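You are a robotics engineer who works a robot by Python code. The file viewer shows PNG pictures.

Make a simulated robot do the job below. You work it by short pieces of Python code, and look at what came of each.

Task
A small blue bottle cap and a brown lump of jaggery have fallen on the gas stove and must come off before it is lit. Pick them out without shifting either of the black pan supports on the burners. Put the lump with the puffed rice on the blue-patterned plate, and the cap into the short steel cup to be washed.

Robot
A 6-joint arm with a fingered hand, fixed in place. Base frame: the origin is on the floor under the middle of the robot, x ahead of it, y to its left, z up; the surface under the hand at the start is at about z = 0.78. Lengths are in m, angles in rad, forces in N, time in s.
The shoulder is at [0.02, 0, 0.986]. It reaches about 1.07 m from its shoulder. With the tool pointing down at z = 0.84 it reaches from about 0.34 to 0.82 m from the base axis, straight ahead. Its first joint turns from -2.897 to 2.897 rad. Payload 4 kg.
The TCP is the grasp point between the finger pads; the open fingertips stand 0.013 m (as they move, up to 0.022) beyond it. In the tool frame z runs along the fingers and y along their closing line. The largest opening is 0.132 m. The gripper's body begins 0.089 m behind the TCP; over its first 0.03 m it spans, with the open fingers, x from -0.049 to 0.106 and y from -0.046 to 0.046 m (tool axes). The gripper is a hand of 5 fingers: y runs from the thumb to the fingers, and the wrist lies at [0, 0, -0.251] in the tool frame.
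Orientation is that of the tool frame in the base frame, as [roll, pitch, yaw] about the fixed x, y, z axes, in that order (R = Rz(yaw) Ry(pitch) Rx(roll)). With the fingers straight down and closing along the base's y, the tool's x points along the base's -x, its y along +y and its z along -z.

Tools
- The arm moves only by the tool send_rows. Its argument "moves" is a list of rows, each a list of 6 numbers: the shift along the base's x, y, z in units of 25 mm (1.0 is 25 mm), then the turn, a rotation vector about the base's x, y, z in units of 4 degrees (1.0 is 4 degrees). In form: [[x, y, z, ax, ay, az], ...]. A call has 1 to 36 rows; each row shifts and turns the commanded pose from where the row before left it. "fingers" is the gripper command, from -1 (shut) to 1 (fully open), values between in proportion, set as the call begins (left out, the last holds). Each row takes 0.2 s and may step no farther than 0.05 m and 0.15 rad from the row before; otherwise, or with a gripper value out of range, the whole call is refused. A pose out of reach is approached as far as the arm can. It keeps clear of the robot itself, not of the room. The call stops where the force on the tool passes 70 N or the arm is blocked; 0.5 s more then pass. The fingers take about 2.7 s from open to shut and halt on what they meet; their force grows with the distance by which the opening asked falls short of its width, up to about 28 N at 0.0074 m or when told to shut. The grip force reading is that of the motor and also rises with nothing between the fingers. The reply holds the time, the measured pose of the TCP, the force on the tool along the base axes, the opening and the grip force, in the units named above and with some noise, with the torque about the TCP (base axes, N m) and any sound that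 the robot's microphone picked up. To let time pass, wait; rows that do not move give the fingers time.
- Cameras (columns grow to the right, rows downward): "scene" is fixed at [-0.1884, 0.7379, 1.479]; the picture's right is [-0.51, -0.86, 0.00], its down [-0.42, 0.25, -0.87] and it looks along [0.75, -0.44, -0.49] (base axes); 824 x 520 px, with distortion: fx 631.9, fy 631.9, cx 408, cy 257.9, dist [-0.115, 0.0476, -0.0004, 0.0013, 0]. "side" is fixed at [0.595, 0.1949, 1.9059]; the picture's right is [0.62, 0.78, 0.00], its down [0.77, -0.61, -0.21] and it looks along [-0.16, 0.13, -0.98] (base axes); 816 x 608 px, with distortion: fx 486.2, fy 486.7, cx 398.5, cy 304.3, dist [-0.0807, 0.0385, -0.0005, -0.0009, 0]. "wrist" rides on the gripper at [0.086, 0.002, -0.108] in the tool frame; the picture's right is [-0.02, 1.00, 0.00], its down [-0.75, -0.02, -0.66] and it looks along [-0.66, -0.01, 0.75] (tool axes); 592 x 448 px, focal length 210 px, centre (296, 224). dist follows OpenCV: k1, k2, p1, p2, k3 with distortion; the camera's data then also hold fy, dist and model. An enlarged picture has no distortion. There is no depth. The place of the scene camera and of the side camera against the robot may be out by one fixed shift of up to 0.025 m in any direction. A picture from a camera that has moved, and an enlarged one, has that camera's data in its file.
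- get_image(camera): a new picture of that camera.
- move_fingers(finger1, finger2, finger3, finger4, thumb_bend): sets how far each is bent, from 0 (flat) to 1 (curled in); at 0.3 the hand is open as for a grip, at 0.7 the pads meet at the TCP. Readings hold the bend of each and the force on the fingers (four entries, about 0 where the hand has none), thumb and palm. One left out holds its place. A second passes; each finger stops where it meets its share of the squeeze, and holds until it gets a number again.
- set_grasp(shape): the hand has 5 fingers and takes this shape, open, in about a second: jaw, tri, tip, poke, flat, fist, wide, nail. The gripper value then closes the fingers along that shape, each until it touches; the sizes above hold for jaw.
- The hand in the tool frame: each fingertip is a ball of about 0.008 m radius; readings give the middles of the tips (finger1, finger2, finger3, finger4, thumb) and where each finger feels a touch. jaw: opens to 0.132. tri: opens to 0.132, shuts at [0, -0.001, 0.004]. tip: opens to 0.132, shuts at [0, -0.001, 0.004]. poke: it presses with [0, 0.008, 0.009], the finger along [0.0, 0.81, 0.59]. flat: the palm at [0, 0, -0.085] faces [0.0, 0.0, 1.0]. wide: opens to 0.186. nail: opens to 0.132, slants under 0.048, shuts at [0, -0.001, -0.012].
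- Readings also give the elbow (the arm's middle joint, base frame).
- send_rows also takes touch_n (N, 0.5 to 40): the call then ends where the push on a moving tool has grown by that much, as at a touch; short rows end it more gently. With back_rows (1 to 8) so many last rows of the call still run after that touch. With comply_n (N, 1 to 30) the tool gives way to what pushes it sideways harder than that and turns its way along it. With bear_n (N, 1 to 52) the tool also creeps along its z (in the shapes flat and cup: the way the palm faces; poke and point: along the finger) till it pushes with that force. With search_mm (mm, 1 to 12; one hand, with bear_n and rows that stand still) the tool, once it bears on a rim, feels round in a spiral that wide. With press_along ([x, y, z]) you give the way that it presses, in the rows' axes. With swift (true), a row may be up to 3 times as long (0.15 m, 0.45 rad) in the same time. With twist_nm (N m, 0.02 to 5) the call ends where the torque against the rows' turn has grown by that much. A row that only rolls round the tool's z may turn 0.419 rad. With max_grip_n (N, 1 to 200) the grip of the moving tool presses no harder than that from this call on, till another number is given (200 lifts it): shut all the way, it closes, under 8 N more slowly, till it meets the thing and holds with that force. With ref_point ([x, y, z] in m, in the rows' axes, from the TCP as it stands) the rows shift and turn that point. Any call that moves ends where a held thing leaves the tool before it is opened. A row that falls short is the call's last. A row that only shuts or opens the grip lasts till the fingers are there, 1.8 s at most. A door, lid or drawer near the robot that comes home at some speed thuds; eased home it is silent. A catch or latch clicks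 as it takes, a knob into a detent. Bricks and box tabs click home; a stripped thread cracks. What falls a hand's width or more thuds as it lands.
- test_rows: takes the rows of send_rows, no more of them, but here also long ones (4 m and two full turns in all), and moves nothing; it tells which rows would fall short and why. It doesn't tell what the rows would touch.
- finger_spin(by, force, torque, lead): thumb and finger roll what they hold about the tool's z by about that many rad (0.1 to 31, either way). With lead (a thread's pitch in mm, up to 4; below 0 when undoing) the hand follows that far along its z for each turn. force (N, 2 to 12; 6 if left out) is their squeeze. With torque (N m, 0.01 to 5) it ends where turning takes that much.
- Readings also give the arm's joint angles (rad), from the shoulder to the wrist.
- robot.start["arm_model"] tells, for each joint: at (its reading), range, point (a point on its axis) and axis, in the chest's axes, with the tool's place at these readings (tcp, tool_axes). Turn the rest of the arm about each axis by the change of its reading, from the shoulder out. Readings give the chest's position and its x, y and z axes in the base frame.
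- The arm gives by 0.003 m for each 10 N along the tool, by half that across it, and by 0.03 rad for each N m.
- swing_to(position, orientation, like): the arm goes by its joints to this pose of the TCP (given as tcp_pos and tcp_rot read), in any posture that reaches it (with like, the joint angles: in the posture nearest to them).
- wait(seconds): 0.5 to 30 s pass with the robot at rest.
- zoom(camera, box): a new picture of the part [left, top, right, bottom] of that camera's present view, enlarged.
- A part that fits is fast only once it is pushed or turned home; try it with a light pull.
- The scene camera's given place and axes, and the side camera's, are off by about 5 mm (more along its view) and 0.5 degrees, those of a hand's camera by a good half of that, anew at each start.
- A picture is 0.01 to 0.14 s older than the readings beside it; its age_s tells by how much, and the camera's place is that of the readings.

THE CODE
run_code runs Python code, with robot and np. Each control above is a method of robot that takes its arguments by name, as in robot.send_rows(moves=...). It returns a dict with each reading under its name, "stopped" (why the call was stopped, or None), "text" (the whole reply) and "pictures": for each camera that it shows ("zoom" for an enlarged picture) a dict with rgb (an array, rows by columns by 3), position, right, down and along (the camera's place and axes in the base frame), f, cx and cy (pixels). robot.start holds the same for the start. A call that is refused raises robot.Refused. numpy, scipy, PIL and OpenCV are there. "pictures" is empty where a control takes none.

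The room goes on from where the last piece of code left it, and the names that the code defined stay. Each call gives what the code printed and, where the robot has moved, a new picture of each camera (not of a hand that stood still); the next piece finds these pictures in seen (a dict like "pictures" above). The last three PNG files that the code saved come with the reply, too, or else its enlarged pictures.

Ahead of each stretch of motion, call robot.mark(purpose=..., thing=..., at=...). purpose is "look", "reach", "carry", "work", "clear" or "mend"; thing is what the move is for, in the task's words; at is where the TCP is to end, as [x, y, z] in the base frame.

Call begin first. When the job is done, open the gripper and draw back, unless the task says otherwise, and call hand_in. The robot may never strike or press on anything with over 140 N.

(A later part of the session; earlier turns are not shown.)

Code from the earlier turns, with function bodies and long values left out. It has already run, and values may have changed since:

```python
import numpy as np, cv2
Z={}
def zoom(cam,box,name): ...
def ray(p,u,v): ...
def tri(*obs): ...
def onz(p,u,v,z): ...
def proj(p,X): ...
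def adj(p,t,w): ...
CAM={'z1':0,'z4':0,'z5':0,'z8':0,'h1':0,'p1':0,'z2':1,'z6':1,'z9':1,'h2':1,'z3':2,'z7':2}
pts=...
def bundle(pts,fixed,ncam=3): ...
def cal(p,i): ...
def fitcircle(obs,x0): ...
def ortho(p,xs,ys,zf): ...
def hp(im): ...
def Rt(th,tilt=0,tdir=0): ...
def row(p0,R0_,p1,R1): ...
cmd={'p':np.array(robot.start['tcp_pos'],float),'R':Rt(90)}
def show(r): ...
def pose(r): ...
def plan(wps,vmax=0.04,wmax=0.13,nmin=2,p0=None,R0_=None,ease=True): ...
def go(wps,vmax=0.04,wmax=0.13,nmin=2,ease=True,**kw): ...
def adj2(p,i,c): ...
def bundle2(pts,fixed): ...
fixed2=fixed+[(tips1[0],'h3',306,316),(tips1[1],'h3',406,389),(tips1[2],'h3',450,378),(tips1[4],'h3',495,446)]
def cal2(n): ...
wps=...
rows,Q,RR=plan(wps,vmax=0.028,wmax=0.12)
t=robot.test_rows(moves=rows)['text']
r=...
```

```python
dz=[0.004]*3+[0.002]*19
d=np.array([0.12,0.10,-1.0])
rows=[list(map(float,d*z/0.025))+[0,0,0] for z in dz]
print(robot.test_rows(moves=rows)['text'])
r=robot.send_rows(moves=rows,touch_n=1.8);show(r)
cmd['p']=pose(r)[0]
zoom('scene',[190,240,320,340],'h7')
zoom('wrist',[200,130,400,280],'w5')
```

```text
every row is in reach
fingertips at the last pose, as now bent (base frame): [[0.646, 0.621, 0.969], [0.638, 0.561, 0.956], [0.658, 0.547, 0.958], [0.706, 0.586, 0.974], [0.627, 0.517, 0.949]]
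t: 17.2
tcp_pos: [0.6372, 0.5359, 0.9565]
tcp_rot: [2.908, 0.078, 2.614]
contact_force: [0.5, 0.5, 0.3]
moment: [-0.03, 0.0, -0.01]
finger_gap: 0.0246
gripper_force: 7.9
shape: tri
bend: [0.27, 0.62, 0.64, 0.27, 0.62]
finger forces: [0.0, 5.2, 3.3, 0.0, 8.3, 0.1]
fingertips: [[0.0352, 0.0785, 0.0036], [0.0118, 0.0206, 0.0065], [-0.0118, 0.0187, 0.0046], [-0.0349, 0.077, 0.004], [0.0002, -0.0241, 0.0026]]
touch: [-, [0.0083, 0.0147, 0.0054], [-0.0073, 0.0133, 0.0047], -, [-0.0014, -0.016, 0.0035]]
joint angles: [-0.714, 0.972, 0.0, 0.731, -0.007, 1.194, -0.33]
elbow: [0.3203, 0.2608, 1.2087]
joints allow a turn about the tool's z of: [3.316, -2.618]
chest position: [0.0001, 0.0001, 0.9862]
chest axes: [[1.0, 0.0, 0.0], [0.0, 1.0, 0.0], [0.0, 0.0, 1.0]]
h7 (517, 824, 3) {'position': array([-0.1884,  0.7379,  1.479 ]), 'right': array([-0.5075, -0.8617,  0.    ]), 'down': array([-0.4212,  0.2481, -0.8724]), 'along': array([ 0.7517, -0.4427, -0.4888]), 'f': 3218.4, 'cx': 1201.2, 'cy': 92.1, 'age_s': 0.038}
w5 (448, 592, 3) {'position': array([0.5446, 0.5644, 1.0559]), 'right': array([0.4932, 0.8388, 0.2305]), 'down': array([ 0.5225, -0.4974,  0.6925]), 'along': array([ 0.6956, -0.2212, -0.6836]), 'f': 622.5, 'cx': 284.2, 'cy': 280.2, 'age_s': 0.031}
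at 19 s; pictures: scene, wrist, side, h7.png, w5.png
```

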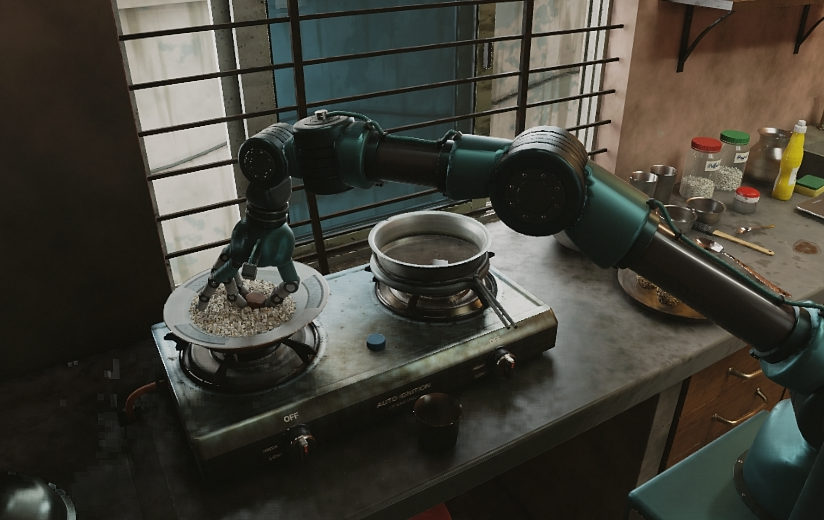

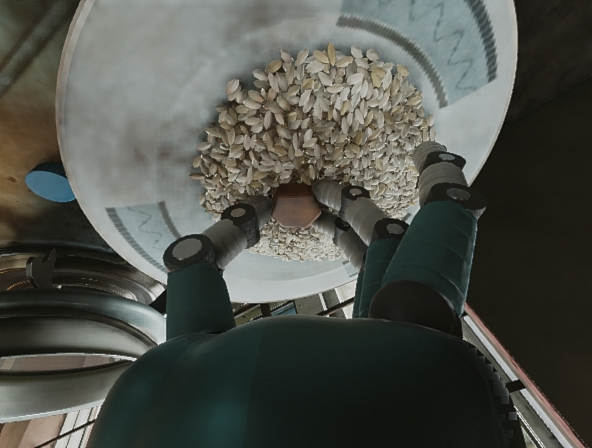

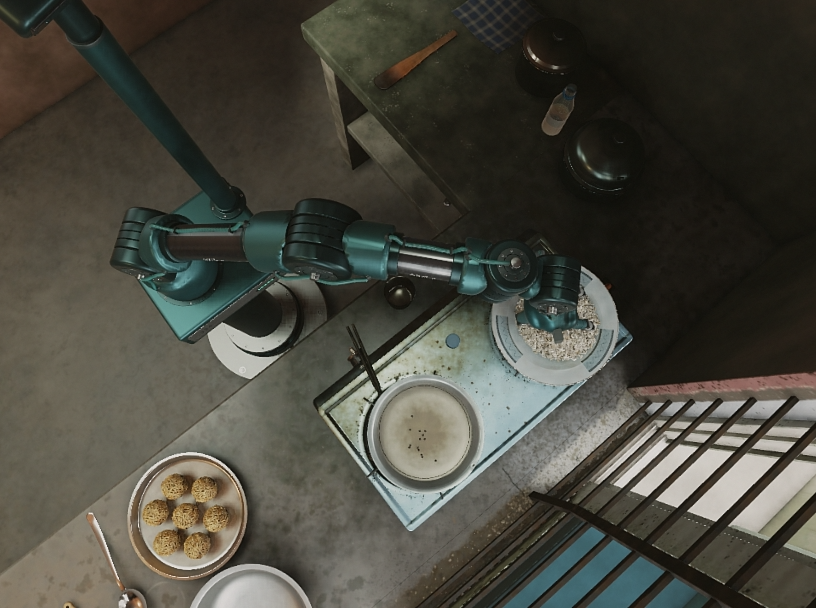

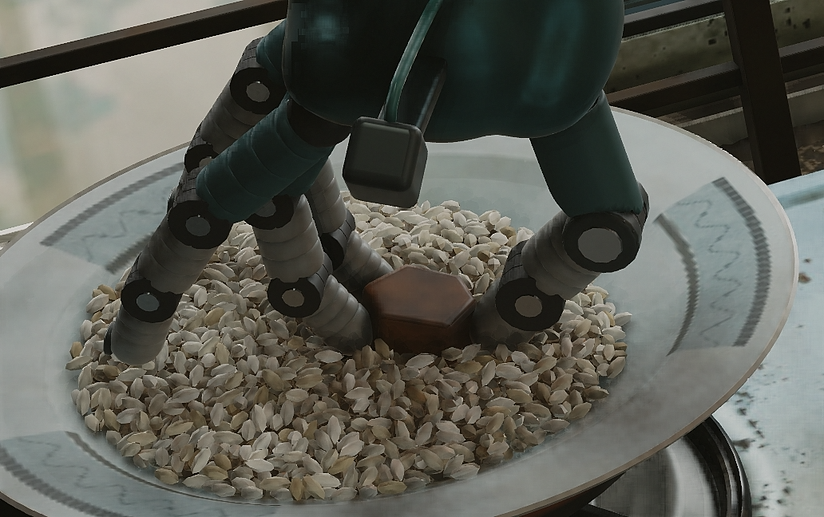

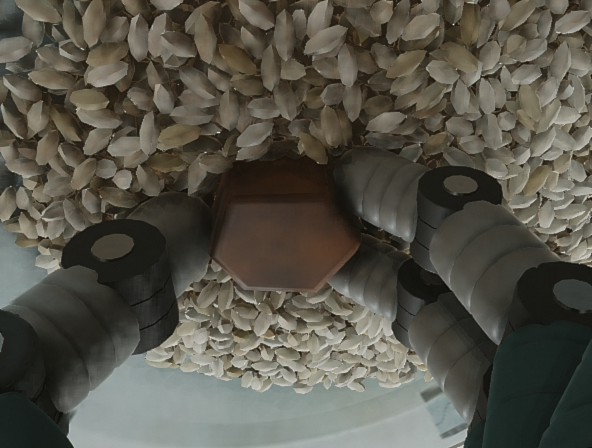

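```python
robot.mark(purpose='carry',thing='brown lump of jaggery to the puffed rice on the blue-patterned plate',at=[0.637,0.536,0.945])
rows=[[0,0,-0.0015/0.025,0,0,0]]*12
r=robot.send_rows(moves=rows,touch_n=1.5);show(r);print(r['stopped'])
cmd['p']=pose(r)[0]
zoom('scene',[190,240,320,340],'h7')
zoom('wrist',[200,130,400,280],'w5')
```

```text
t: 21.3
tcp_pos: [0.6386, 0.5365, 0.9519]
tcp_rot: [2.912, 0.077, 2.613]
contact_force: [0.5, -0.8, 0.3]
moment: [-0.03, 0.04, -0.01]
finger_gap: 0.0246
gripper_force: 7.7
shape: tri
bend: [0.27, 0.62, 0.64, 0.27, 0.62]
finger forces: [0.0, 5.3, 3.6, 0.0, 8.8, 0.0]
fingertips: [[0.0352, 0.0785, 0.0036], [0.0118, 0.0206, 0.0065], [-0.0118, 0.0187, 0.0046], [-0.0349, 0.077, 0.004], [0.0002, -0.0241, 0.0026]]
touch: [-, [0.0088, 0.0152, 0.0047], [-0.0077, 0.013, 0.004], -, [-0.0012, -0.0157, 0.003]]
joint angles: [-0.714, 0.972, 0.0, 0.744, -0.007, 1.182, -0.332]
elbow: [0.3213, 0.262, 1.2087]
joints allow a turn about the tool's z of: [3.316, -2.618]
chest position: [0.0001, 0.0001, 0.9862]
chest axes: [[1.0, 0.0, 0.0], [0.0, 1.0, 0.0], [0.0, 0.0, 1.0]]
stopped in row 6: the force on the tool changed by as much as was asked; the commanded pose now lies on the row's line, as far along as the tool got
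stopped in row 6: the force on the tool changed by as much as was asked; the commanded pose now lies on the row's line, as far along as the tool got
h7 (517, 824, 3) {'position': array([-0.1884,  0.7379,  1.479 ]), 'right': array([-0.5075, -0.8617,  0.    ]), 'down': array([-0.4212,  0.2481, -0.8724]), 'along': array([ 0.7517, -0.4427, -0.4888]), 'f': 3218.4, 'cx': 1201.2, 'cy': 92.1, 'age_s': 0.031}
w5 (448, 592, 3) {'position': array([0.5454, 0.5635, 1.0523]), 'right': array([0.4931, 0.839 , 0.2301]), 'down': array([ 0.5219, -0.4969,  0.6933]), 'along': array([ 0.696 , -0.2218, -0.6829]), 'f': 622.5, 'cx': 284.2, 'cy': 280.2, 'age_s': 0.021}
at 23 s; pictures: scene, wrist, side, h7.png, w5.png
```

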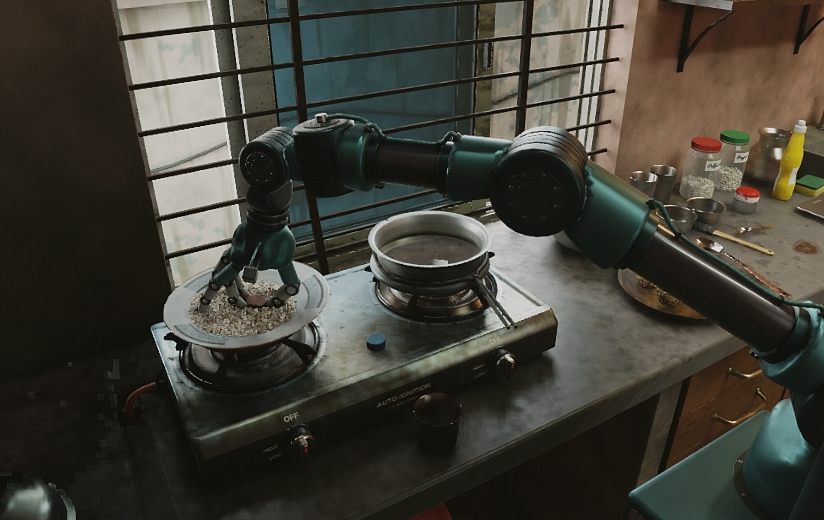

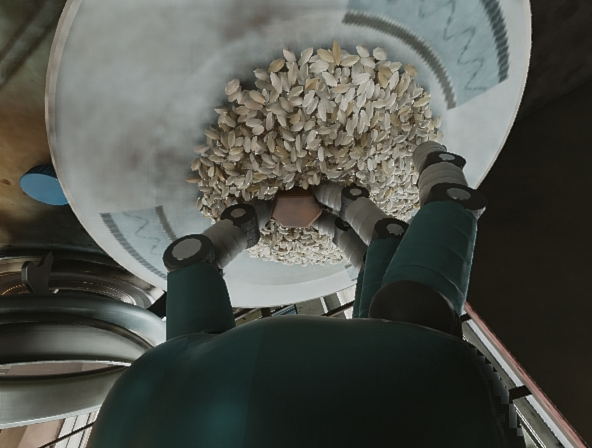

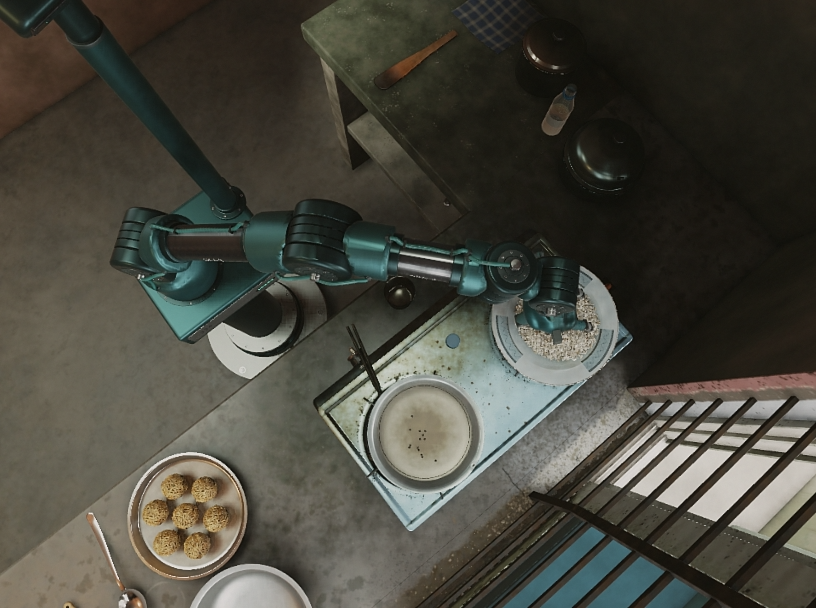

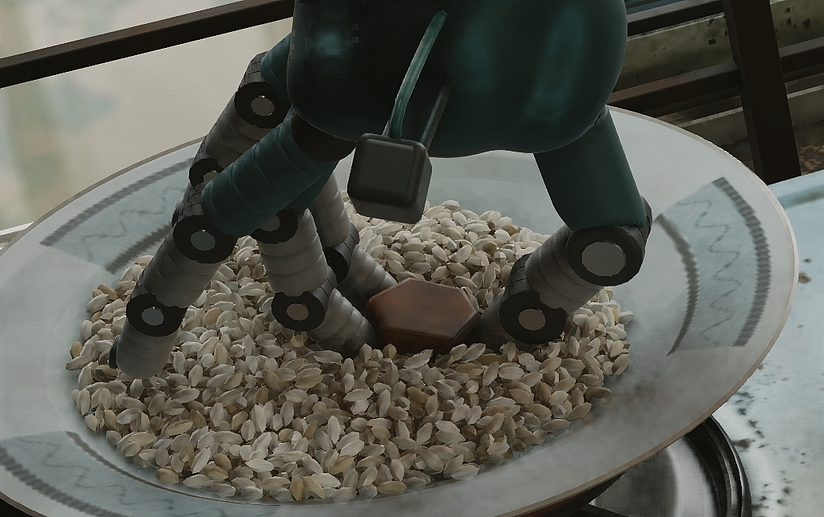

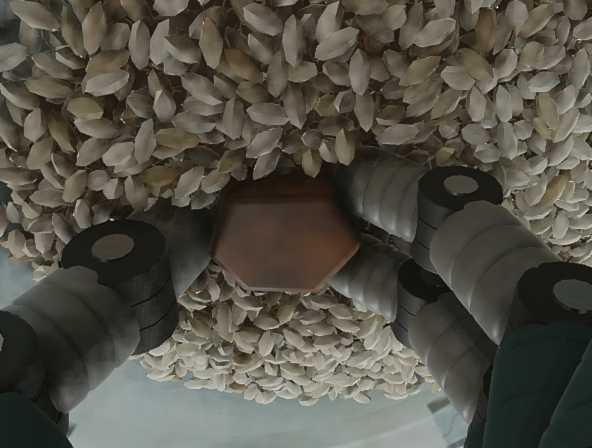

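```python
p0=cmd['p'].copy()
robot.mark(purpose='clear',thing='brown lump of jaggery',at=[0.628,0.525,1.005])
steps=[[0,0,0],[0,0,.001],[0,0,.003],[0,0,.007],[-.001,-.001,.012],[-.003,-.003,.016],[-.006,-.007,.014]]
rows=[[s[0]/.025,s[1]/.025,s[2]/.025,0,0,0] for s in steps]
r=robot.send_rows(moves=rows,fingers=-0.33);show(r)
cmd['p']=p0+np.sum(steps,0)
if not r['stopped'] and max(r['finger forces'])<0.6:
    robot.mark(purpose='reach',thing='small blue bottle cap',at=[0.549,0.3735,0.876])
    wps=[([.585,.455,1.02],Rt(100,6,50)),([.553,.385,0.985],Rt(133,3,120)),([.5495,.3735,0.915],Rt(135,3,135))]
    rows,Q,RR=plan(wps,vmax=0.03,wmax=0.135)
    t=robot.test_rows(moves=rows)['text'];print(t)
    # clearance of the finger tips and knuckles to plate and pot
    body=np.array([[.035,.103,-.013],[-.035,.103,-.013],[.035,.078,.004],[-.035,.078,.004],[.012,.037,.005],[-.012,.037,.005],[0,-.039,.003],[0,-.06,-.035],[-.035,.07,-.045]])
    def clr(q,R):
        X=q+body@R.T;o=[]
        for c,rad,zt in(((.651,.548),.131,.972),((.655,.206),.116,.976)):
            dr=np.maximum(np.linalg.norm(X[:,:2]-c,axis=1)-rad,0);dz=np.maximum(X[:,2]-zt,0);o.append(np.hypot(dr,dz).min()-.011)
        return np.round(o,3)
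    cl=np.array([clr(q,R) for q,R in zip(Q,RR)]);print(cl.T)
    if t.startswith('every row') and cl.min()>0.01:
        r=go(wps,vmax=0.03,wmax=0.135,fingers=-0.2);rc=r
        zoom('wrist',[220,110,380,230],'w6')
        zoom('scene',[170,250,400,380],'h8')
```

```text
t: 26.2
tcp_pos: [0.6265, 0.5252, 1.0054]
tcp_rot: [2.909, 0.079, 2.613]
contact_force: [0.6, 0.2, -0.6]
moment: [0.02, -0.01, 0.02]
finger_gap: 0.0449
gripper_force: 0.0
shape: tri
bend: [0.01, 0.56, 0.56, 0.01, 0.56]
finger forces: [0.0, 0.0, 0.0, 0.1, 0.0, 0.0]
fingertips: [[0.0346, 0.1024, -0.0121], [0.012, 0.0306, 0.0052], [-0.0119, 0.0298, 0.0046], [-0.0347, 0.1026, -0.0127], [0.0002, -0.0336, 0.0033]]
joint angles: [-0.712, 0.908, 0.0, 0.735, -0.01, 1.255, -0.33]
elbow: [0.3081, 0.2526, 1.2298]
joints allow a turn about the tool's z of: [3.316, -2.618]
chest position: [0.0001, 0.0001, 0.9862]
chest axes: [[1.0, 0.0, 0.0], [0.0, 1.0, 0.0], [0.0, 0.0, 1.0]]
every row is in reach
fingertips at the last pose, as now bent (base frame): [[0.452, 0.42, 0.933], [0.518, 0.387, 0.912], [0.536, 0.403, 0.912], [0.502, 0.47, 0.933], [0.572, 0.35, 0.911]]
[[0.01  0.013 0.019 0.024 0.027 0.03  0.031 0.033 0.032 0.028 0.022 0.015 0.012 0.013 0.018 0.019 0.019]
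 [0.151 0.147 0.14  0.132 0.124 0.115 0.107 0.1   0.089 0.076 0.063 0.051 0.042 0.027 0.013 0.012 0.011]]
at 27 s; pictures: scene, wrist, side
```

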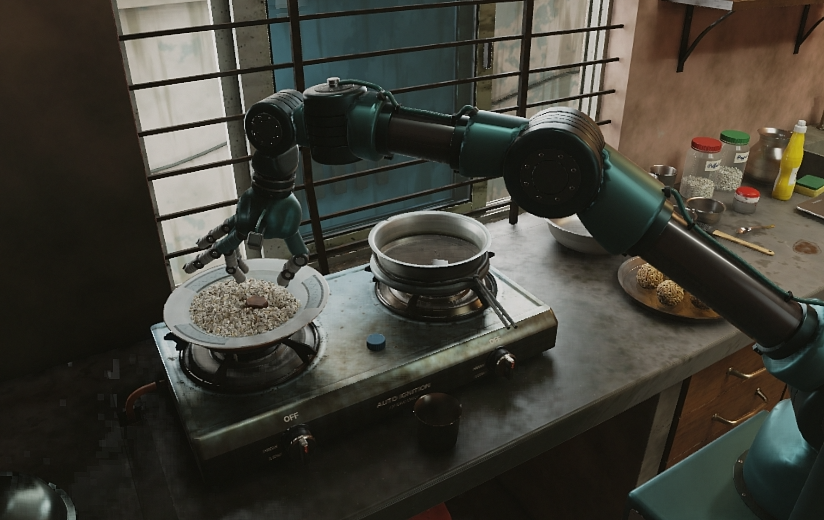

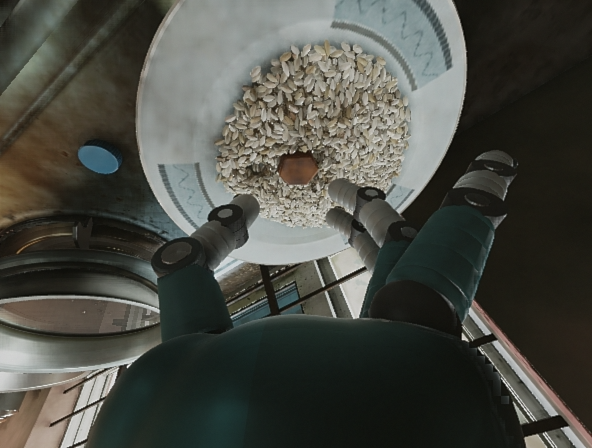

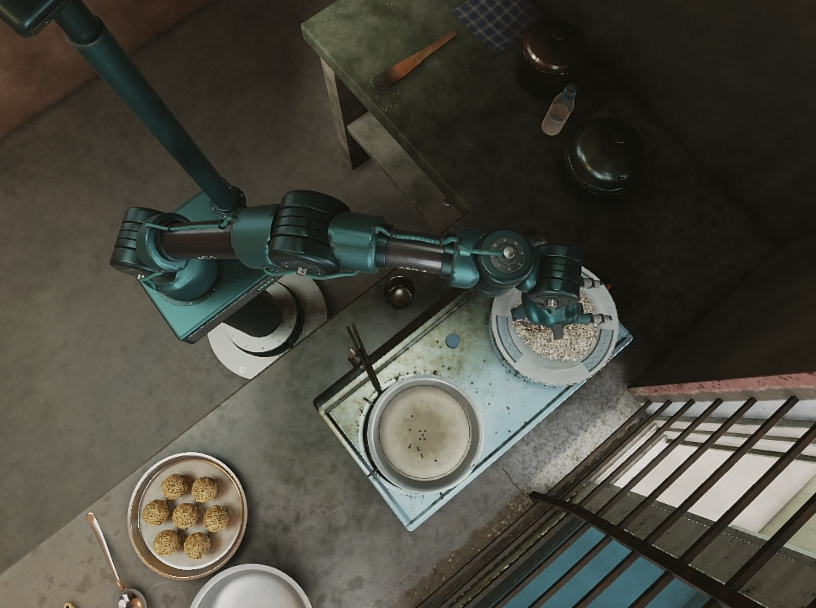

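```python
robot.mark(purpose='reach',thing='small blue bottle cap',at=[0.549,0.3735,0.876])
wps=[([.583,.452,1.018],Rt(106,6,50)),([.553,.385,0.985],Rt(142,3,125)),([.5495,.3735,0.912],Rt(145,3,145))]
rows,Q,RR=plan(wps,vmax=0.03,wmax=0.135)
t=robot.test_rows(moves=rows)['text'];print(t)
cl=np.array([clr(q,R) for q,R in zip(Q,RR)]);print(cl.T)
if t.startswith('every row') and cl.min()>0.008:
    r=go(wps,vmax=0.03,wmax=0.135,fingers=-0.2);rc=r
    zoom('wrist',[220,110,380,230],'w6')
    zoom('scene',[290,250,460,380],'h8')
```

```text
every row is in reach
fingertips at the last pose, as now bent (base frame): [[0.445, 0.403, 0.93], [0.516, 0.382, 0.909], [0.531, 0.401, 0.909], [0.486, 0.46, 0.93], [0.575, 0.355, 0.908]]
[[0.01  0.013 0.017 0.022 0.025 0.027 0.029 0.03  0.031 0.029 0.026 0.023 0.02  0.024 0.027 0.033 0.031 0.032]
 [0.151 0.147 0.14  0.131 0.123 0.116 0.108 0.101 0.094 0.084 0.073 0.061 0.052 0.044 0.03  0.018 0.016 0.016]]
17 rows; cmd [0.5495 0.3735 0.912 ]
t: 31.8
tcp_pos: [0.5477, 0.3734, 0.913]
tcp_rot: [3.09, -0.002, -2.187]
contact_force: [1.0, 0.5, -0.2]
moment: [-0.03, -0.01, 0.04]
finger_gap: 0.052
gripper_force: 0.0
shape: tri
bend: [0.01, 0.54, 0.54, 0.01, 0.54]
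finger forces: [0.0, 0.1, 0.1, 0.0, 0.1, 0.1]
fingertips: [[0.0346, 0.1024, -0.0121], [0.0119, 0.0339, 0.0053], [-0.0116, 0.0339, 0.0056], [-0.0347, 0.1026, -0.0127], [-0.0002, -0.0361, 0.0032]]
joint angles: [-0.585, 0.696, 0.0, 1.403, -0.096, 1.058, -1.859]
elbow: [0.2892, 0.1774, 1.3089]
joints allow a turn about the tool's z of: [4.887, -1.047]
chest position: [0.0001, 0.0001, 0.9862]
chest axes: [[1.0, 0.0, 0.0], [0.0, 1.0, 0.0], [0.0, 0.0, 1.0]]
w6 (448, 592, 3) {'position': array([0.5021, 0.3029, 1.02  ]), 'right': array([-0.8043,  0.5921,  0.0506]), 'down': array([0.4734, 0.5868, 0.657 ]), 'along': array([ 0.3592,  0.5523, -0.7523]), 'f': 778.1, 'cx': 281.2, 'cy': 423.8, 'age_s': 0.039}
h8 (517, 824, 3) {'position': array([-0.1884,  0.7379,  1.479 ]), 'right': array([-0.5075, -0.8617,  0.    ]), 'down': array([-0.4212,  0.2481, -0.8724]), 'along': array([ 0.7517, -0.4427, -0.4888]), 'f': 2491.9, 'cx': 543.7, 'cy': 31.4, 'age_s': 0.016}
at 32 s; pictures: scene, wrist, side, w6.png, h8.png
```

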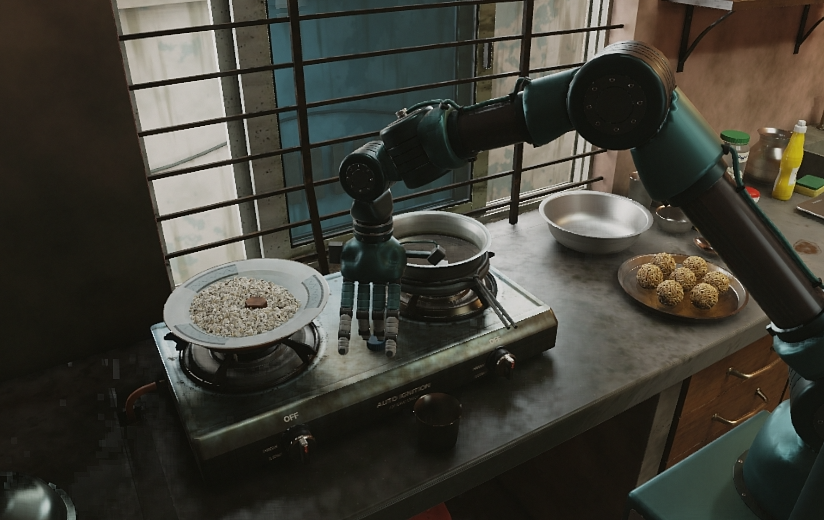

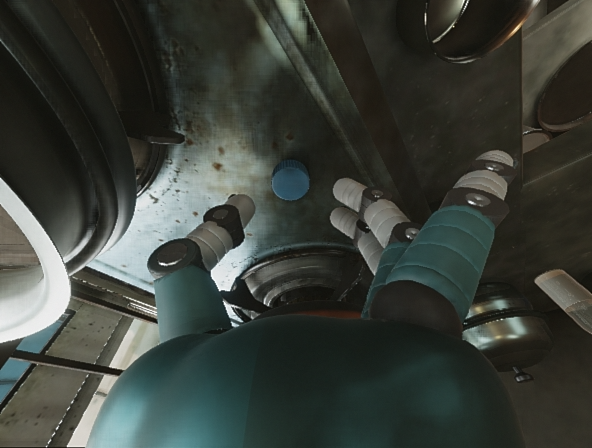

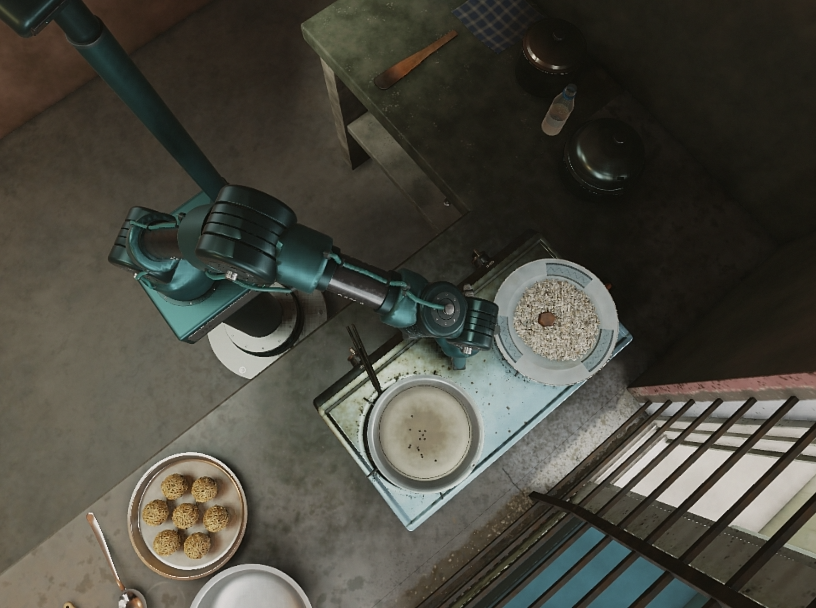

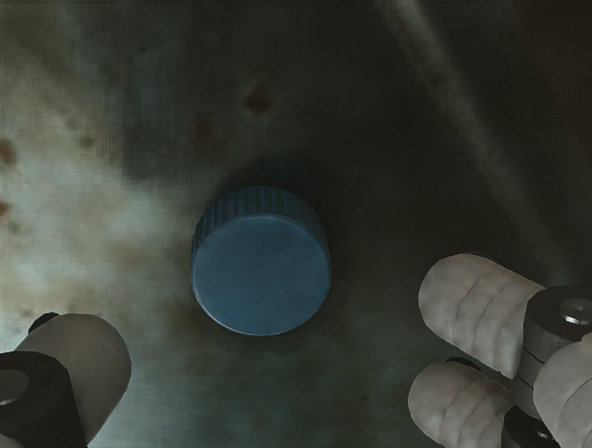

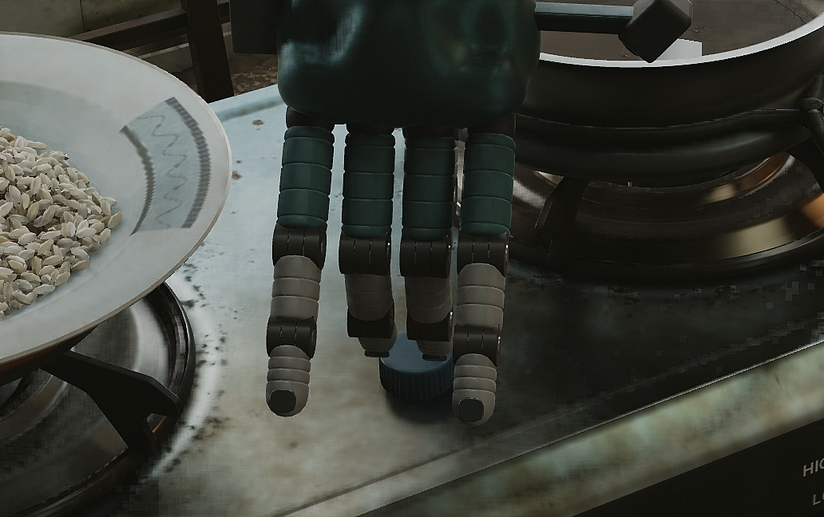

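```python
CAM.update({'w6':2,'h8':0})
Z['wf']=seen['wrist'];CAM['wf']=2
pts['cap']=pts['cap'][:4]+[('w6',261.5,276)]
pts['s10']=[('z2',169,173),('z3',235,120),('w2',375,241),('w6',257,99)]
pts['s3']=pts['s3'][:4]+[('wf',218,166)]
C2,out=bundle2(pts,fixed2)
A={n:cal2(n) for n in CAM}
print('cap',fitcircle([('z2',[(219,167),(296,167),(257,129),(257,205)]),('z1',[(441,381),(522,381),(482,358),(482,404)]),('w6',[(193,272),(331,275),(262,215),(261,336)])],[.545,.373,.878,.015]))
print('cup',fitcircle([('z6',[(248,313),(487,313),(367,197),(367,431)]),('z4',[(278,200),(523,205),(400,116),(402,287)]),('z7',[(175,260),(419,258),(297,134),(297,383)]),('w2',[(25,175),(55,144),(193,250),(160,277),(140,176),(75,240)])],[.38,.35,.85,.035]))
for z in(0.874,0.875,0.876,0.877):print(z,onz(A['w6'],261.5,276,z).round(4),np.linalg.norm(onz(A['w6'],192,274,z)-onz(A['w6'],331,274,z)).round(4))
p,R=pose(rc);T=p+np.array(rc['fingertips'])@R.T;print(proj(A['w6'],T).round(0))
```

```text
cost 16.332963425492355
[[-0.0178  0.0065  0.0154  0.006  -0.0066  0.0081]
 [-0.0071  0.0026  0.0129 -0.0039  0.0007 -0.0037]
 [ 0.001   0.0004 -0.0036 -0.0064 -0.0004  0.0017]]
cap [0.5499 0.3746 0.8748] [[-0.5, 0.5], [-0.2, 0.5], [0.5, 1.0], [-0.7, 0.3], [-0.1, -0.3]]
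lump [0.7006 0.3762 0.8804] [[-0.7, 2.2], [0.6, -0.7], [0.0, -0.4], [0.7, 2.0]]
cup [0.3855 0.3573 0.8427] [[-0.1, 0.6], [-0.7, -0.4], [0.0, 1.1]]
s1 [0.6251 0.4023 0.8617] [[-0.3, -0.4], [-0.6, 0.4], [0.9, -0.7]]
s2 [0.6454 0.35   0.8618] [[0.5, -0.2], [0.5, 0.4], [0.3, -0.5], [-0.2, -0.1]]
s3 [0.5904 0.331  0.8614] [[-0.4, -0.2], [0.1, 0.1], [-0.4, -0.1], [-0.4, -0.3], [-0.4, -0.6]]
pl1 [0.5679 0.4625 0.9565] [[-1.8, -0.7], [-1.4, 0.3], [-0.3, -0.8]]
pl2 [0.6638 0.4301 0.9555] [[0.3, 1.2], [0.1, -0.3], [-0.5, 2.1]]
pl3 [0.6358 0.6688 0.9534] [[0.8, 0.3], [1.0, -0.4]]
pl4 [0.5506 0.6152 0.9555] [[0.1, 0.0], [0.1, -0.0]]
pl5 [0.7404 0.6295 0.9541] [[1.1, 0.4], [1.1, -0.4]]
pl6 [0.7698 0.5343 0.9545] [[-1.2, -0.3], [-1.1, 0.4]]
s6 [0.6716 0.379  0.8614] [[-0.3, -0.0], [0.3, -0.9], [0.3, -0.3]]
s7 [0.7344 0.376  0.8616] [[-0.1, -0.1], [0.1, 0.0]]
s8 [0.7021 0.3496 0.8616] [[-0.9, 0.0], [0.4, -0.7], [-0.4, -0.3]]
s9 [0.6661 0.3451 0.8616] [[0.4, 0.3], [-0.5, -0.2], [0.2, 0.0]]
s10 [0.53   0.3479 0.8618] [[2.1, 1.6], [0.2, 0.3], [-1.3, 0.3], [0.4, -0.9]]
h1 [2.1 0.7]
h1 [ 4.7 -1.2]
h1 [-1.2 -0.3]
h2 [ 0.2 -3.7]
h2 [1.5 1.8]
h3 [-0.7 -0.6]
h3 [-1.2 -0.7]
h3 [ 2.6 -1.9]
h3 [ 1.7 -2.6]
cap (array([0.5498, 0.3748, 0.8754, 0.0151]), np.float64(0.0007))
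cup (array([0.3867, 0.357 , 0.8428, 0.0357]), np.float64(0.0021))
0.874 [0.5502 0.375  0.874 ] 0.0304
0.875 [0.5498 0.3745 0.875 ] 0.0302
0.876 [0.5495 0.374  0.876 ] 0.03
0.877 [0.5492 0.3735 0.877 ] 0.0298
[[1019.  218.]
 [ 468.  299.]
 [ 451.  402.]
 [ 805.  548.]
 [  77.  368.]]
at 32 s; pictures: none, as the robot has not moved
```

```python
robot.mark(purpose='reach',thing='small blue bottle cap',at=[0.550,0.3747,0.876])
tgt=np.array([.5508,.3746,0.8760]);d=tgt-cmd['p']
w=np.array([4,5,5,5,5,4.5,3.5,2.5,1.5]);w/=w.sum()
rows=[list(map(float,d*k/.025))+[0,0,0] for k in w]
r=robot.send_rows(moves=rows,touch_n=2.5);show(r)
cmd['p']=tgt if not r['stopped'] else pose(r)[0]
p=pose(r)[0]
if not r['stopped'] and np.linalg.norm(p[:2]-[.5498,.3747])<0.003 and p[2]<0.8775:
    r=robot.send_rows(moves=[[0,0,0,0,0,0]],fingers=-1,max_grip_n=7);show(r)
zoom('wrist',[220,140,380,260],'w7')
zoom('scene',[320,300,430,385],'h9')
```

```text
t: 34.6
tcp_pos: [0.5502, 0.3746, 0.8785]
tcp_rot: [3.092, -0.003, -2.185]
contact_force: [0.0, 0.8, 0.6]
moment: [-0.02, 0.0, -0.03]
finger_gap: 0.052
gripper_force: 0.0
shape: tri
bend: [0.01, 0.54, 0.54, 0.01, 0.54]
finger forces: [0.0, 0.1, 0.1, 0.1, 0.3, 0.1]
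fingertips: [[0.0346, 0.1024, -0.0121], [0.0119, 0.0339, 0.0053], [-0.0116, 0.0339, 0.0056], [-0.0347, 0.1026, -0.0127], [-0.0002, -0.0361, 0.0032]]
touch: [-, -, -, -, [0.0004, -0.0413, 0.0145]]
joint angles: [-0.586, 0.735, 0.0, 1.429, -0.086, 0.991, -1.869]
elbow: [0.2995, 0.1848, 1.2934]
joints allow a turn about the tool's z of: [4.887, -1.047]
chest position: [0.0001, 0.0001, 0.9862]
chest axes: [[1.0, 0.0, 0.0], [0.0, 1.0, 0.0], [0.0, 0.0, 1.0]]
stopped in row 9: the force on the tool changed by as much as was asked; the commanded pose now lies on the row's line, as far along as the tool got
w7 (448, 592, 3) {'position': array([0.5025, 0.302 , 0.9867]), 'right': array([-0.8038,  0.5927,  0.0504]), 'down': array([0.4739, 0.5868, 0.6566]), 'along': array([ 0.3596,  0.5517, -0.7526]), 'f': 778.1, 'cx': 281.2, 'cy': 312.8, 'age_s': 0.029}
h9 (517, 824, 3) {'position': array([-0.1884,  0.7379,  1.479 ]), 'right': array([-0.5075, -0.8617,  0.    ]), 'down': array([-0.4212,  0.2481, -0.8724]), 'along': array([ 0.7517, -0.4427, -0.4888]), 'f': 3801.8, 'cx': 612.2, 'cy': -253.3, 'age_s': 0.039}
at 35 s; pictures: scene, wrist, side, w7.png, h9.png
```

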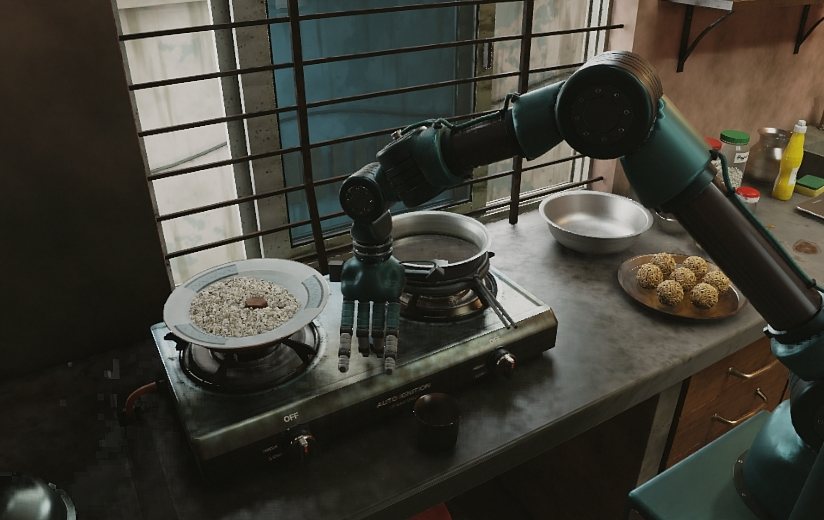

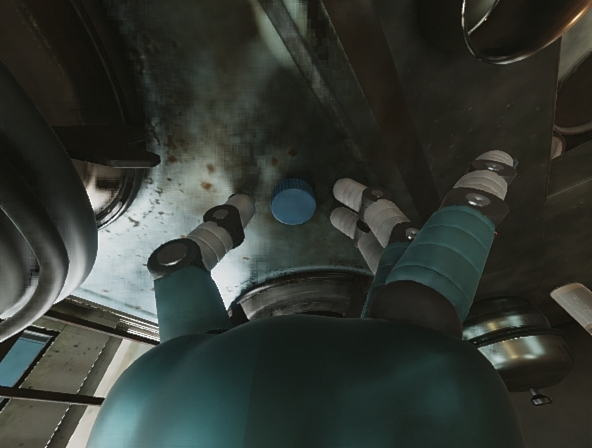

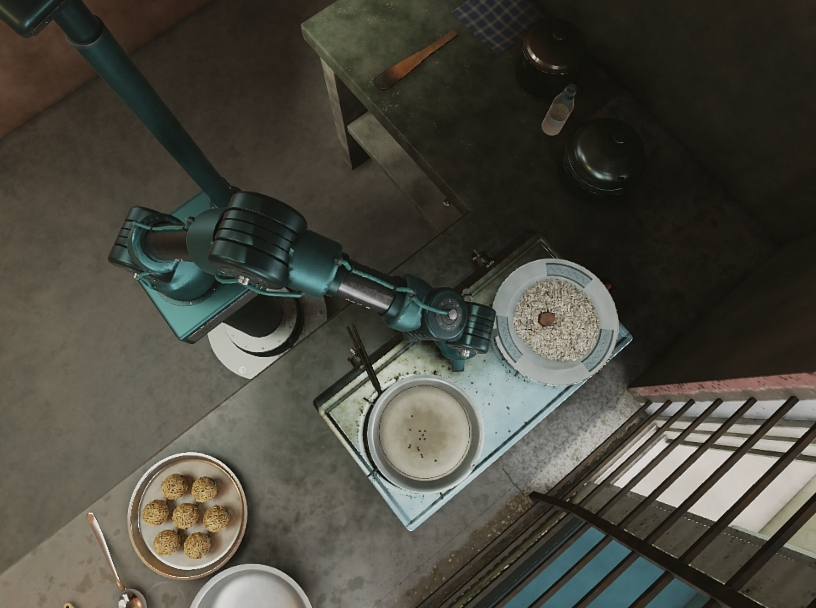

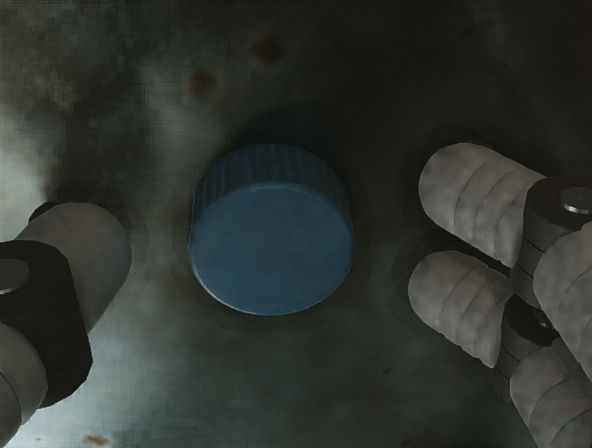

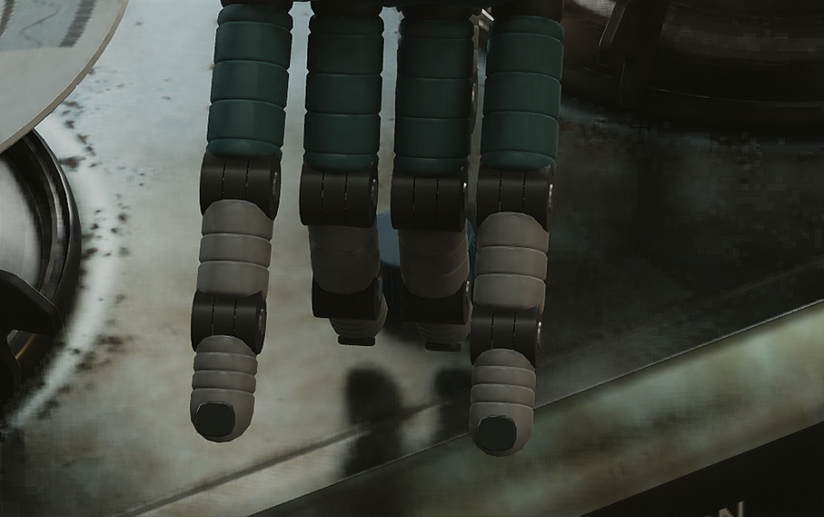

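```python
Rn=Rt(145,1.5,145)
rw=row(cmd['p'],cmd['R'],cmd['p']+[0,0,-0.0008],Rn)
rows=[[float(x/2) for x in rw]]*2+[[0,0,0,0,0,0]]*5
r=robot.send_rows(moves=rows,fingers=-1,max_grip_n=6);show(r)
cmd['p']=cmd['p']+[0,0,-0.0008];cmd['R']=Rn
zoom('wrist',[220,140,380,260],'w7')
```

```text
t: 36.4
tcp_pos: [0.5499, 0.3746, 0.8781]
tcp_rot: [3.112, 0.002, -2.178]
contact_force: [-0.1, 0.5, 0.0]
mean force: [-0.22, 0.22, 0.18]
moment: [0.0, 0.01, 0.02]
finger_gap: 0.0229
gripper_force: 5.9
shape: tri
bend: [0.07, 0.63, 0.63, 0.07, 0.63]
finger forces: [0.0, 2.9, 2.6, 0.0, 5.5, 0.1]
fingertips: [[0.0351, 0.0976, -0.0072], [0.0116, 0.0192, 0.0048], [-0.0117, 0.0201, 0.0048], [-0.0346, 0.0973, -0.0069], [0.0, -0.0223, 0.0035]]
touch: [-, [0.0079, 0.0144, 0.0043], [-0.0083, 0.0135, 0.0037], -, [0.0, -0.0143, 0.0025]]
joint angles: [-0.599, 0.73, 0.0, 1.442, -0.051, 0.979, -1.895]
elbow: [0.296, 0.1876, 1.2957]
joints allow a turn about the tool's z of: [4.887, -1.047]
chest position: [0.0001, 0.0001, 0.9862]
chest axes: [[1.0, 0.0, 0.0], [0.0, 1.0, 0.0], [0.0, 0.0, 1.0]]
w7 (448, 592, 3) {'position': array([0.5021, 0.3025, 0.9855]), 'right': array([-0.8098,  0.5861,  0.0285]), 'down': array([0.4555, 0.5972, 0.6602]), 'along': array([ 0.3699,  0.5476, -0.7506]), 'f': 778.1, 'cx': 281.2, 'cy': 312.8, 'age_s': 0.021}
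at 37 s; pictures: scene, wrist, side, w7.png
```

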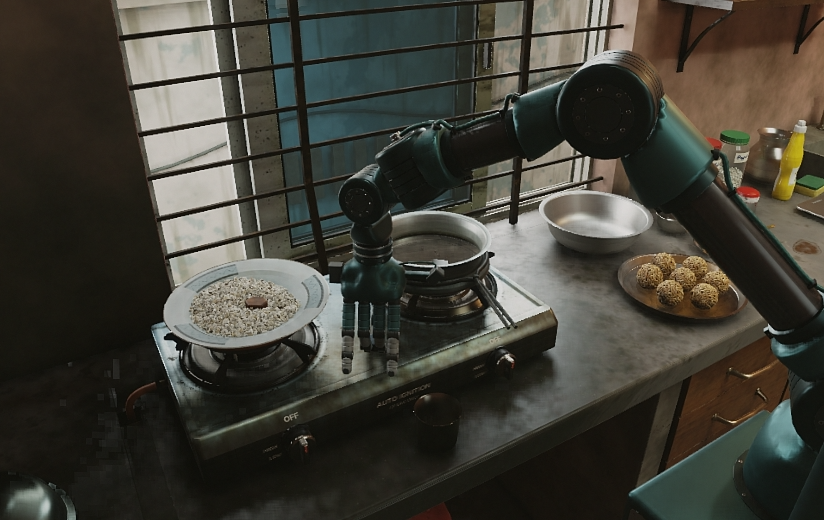

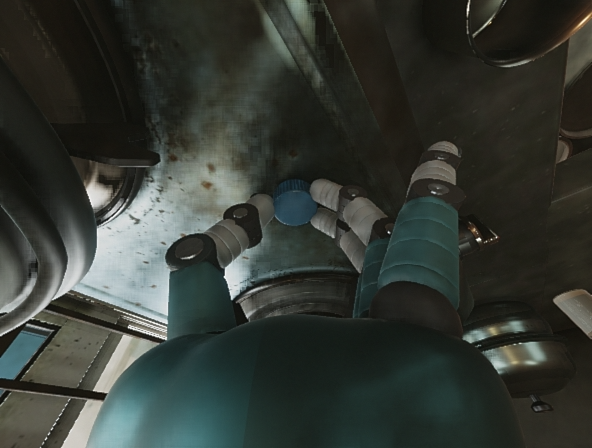

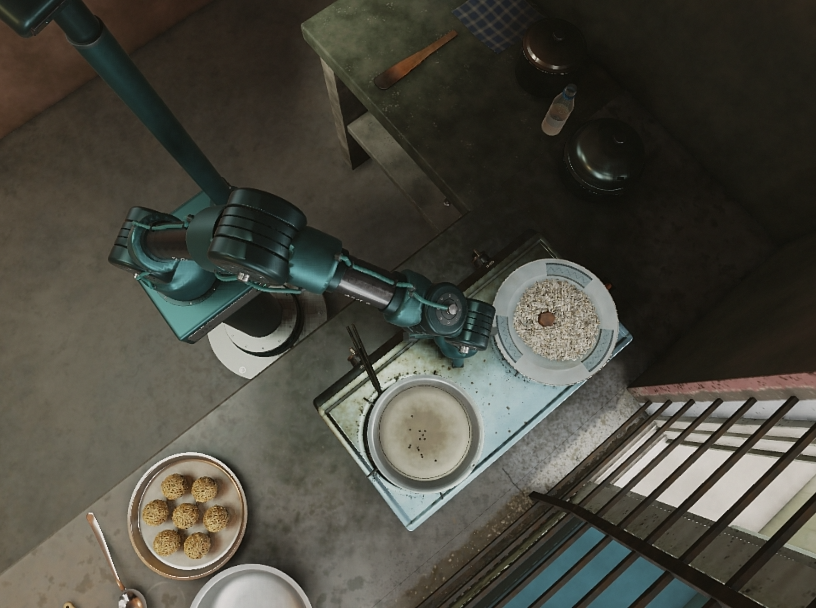

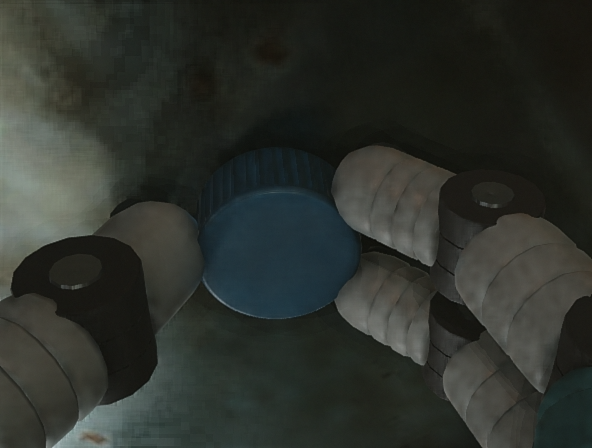

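```python
robot.mark(purpose='carry',thing='small blue bottle cap to the short steel cup',at=[0.386,0.357,0.859])
wps=[([.548,.3745,0.902],Rt(145,1.5,145)),([.52,.372,0.92],Rt(145,1,145)),([.42,.361,0.912],Rt(145)),([.388,.3572,0.886],Rt(145)),([.3862,.357,0.8595],Rt(145))]
rows,Q,RR=plan(wps,vmax=0.019)
t=robot.test_rows(moves=rows)['text'];print(t);print(Q.round(3))
if t.startswith('every row'):
    r=go(wps,vmax=0.019);rk=r
    zoom('wrist',[200,120,400,280],'w8')
    zoom('scene',[370,340,500,460],'h10')
```

```text
every row is in reach
fingertips at the last pose, as now bent (base frame): [[0.297, 0.377, 0.857], [0.363, 0.358, 0.854], [0.377, 0.378, 0.854], [0.337, 0.434, 0.857], [0.404, 0.345, 0.856]]
[[0.55  0.375 0.878]
 [0.55  0.375 0.886]
 [0.548 0.375 0.901]
 [0.537 0.374 0.914]
 [0.518 0.372 0.92 ]
 [0.5   0.37  0.92 ]
 [0.481 0.368 0.919]
 [0.462 0.366 0.917]
 [0.443 0.364 0.915]
 [0.425 0.362 0.913]
 [0.408 0.36  0.907]
 [0.392 0.358 0.894]
 [0.387 0.357 0.878]
 [0.386 0.357 0.866]
 [0.386 0.357 0.86 ]]
14 rows; cmd [0.3862 0.357  0.8595]
t: 40.7
tcp_pos: [0.3851, 0.3573, 0.8588]
tcp_rot: [3.141, 0.001, -2.177]
contact_force: [0.4, -0.3, -0.4]
moment: [-0.02, 0.02, -0.03]
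finger_gap: 0.0231
gripper_force: 5.8
shape: tri
bend: [0.19, 0.64, 0.63, 0.19, 0.63]
finger forces: [0.1, 3.5, 3.2, 0.0, 6.2, 0.1]
fingertips: [[0.0353, 0.084, 0.0025], [0.0116, 0.0192, 0.0048], [-0.0129, 0.0193, 0.0046], [-0.0354, 0.0845, 0.0016], [0.0, -0.0223, 0.0035]]
touch: [-, [0.0082, 0.0142, 0.0049], [-0.0078, 0.0139, 0.0047], -, [-0.0008, -0.0145, 0.003]]
joint angles: [-0.773, 0.506, 0.0, 1.958, 0.0, 0.677, -1.761]
elbow: [0.2019, 0.1811, 1.3635]
joints allow a turn about the tool's z of: [4.712, -1.222]
chest position: [0.0001, 0.0001, 0.9862]
chest axes: [[1.0, 0.0, 0.0], [0.0, 1.0, 0.0], [0.0, 0.0, 1.0]]
w8 (448, 592, 3) {'position': array([0.3347, 0.288 , 0.9664]), 'right': array([-0.8088,  0.5881,  0.0012]), 'down': array([0.4439, 0.6092, 0.6572]), 'along': array([ 0.3857,  0.5321, -0.7538]), 'f': 588.9, 'cx': 284.8, 'cy': 291.2, 'age_s': 0.04}
h10 (517, 824, 3) {'position': array([-0.1884,  0.7379,  1.479 ]), 'right': array([-0.5075, -0.8617,  0.    ]), 'down': array([-0.4212,  0.2481, -0.8724]), 'along': array([ 0.7517, -0.4427, -0.4888]), 'f': 2664.3, 'cx': 296.7, 'cy': -346.9, 'age_s': 0.017}
at 41 s; pictures: scene, wrist, side, w8.png, h10.png
```

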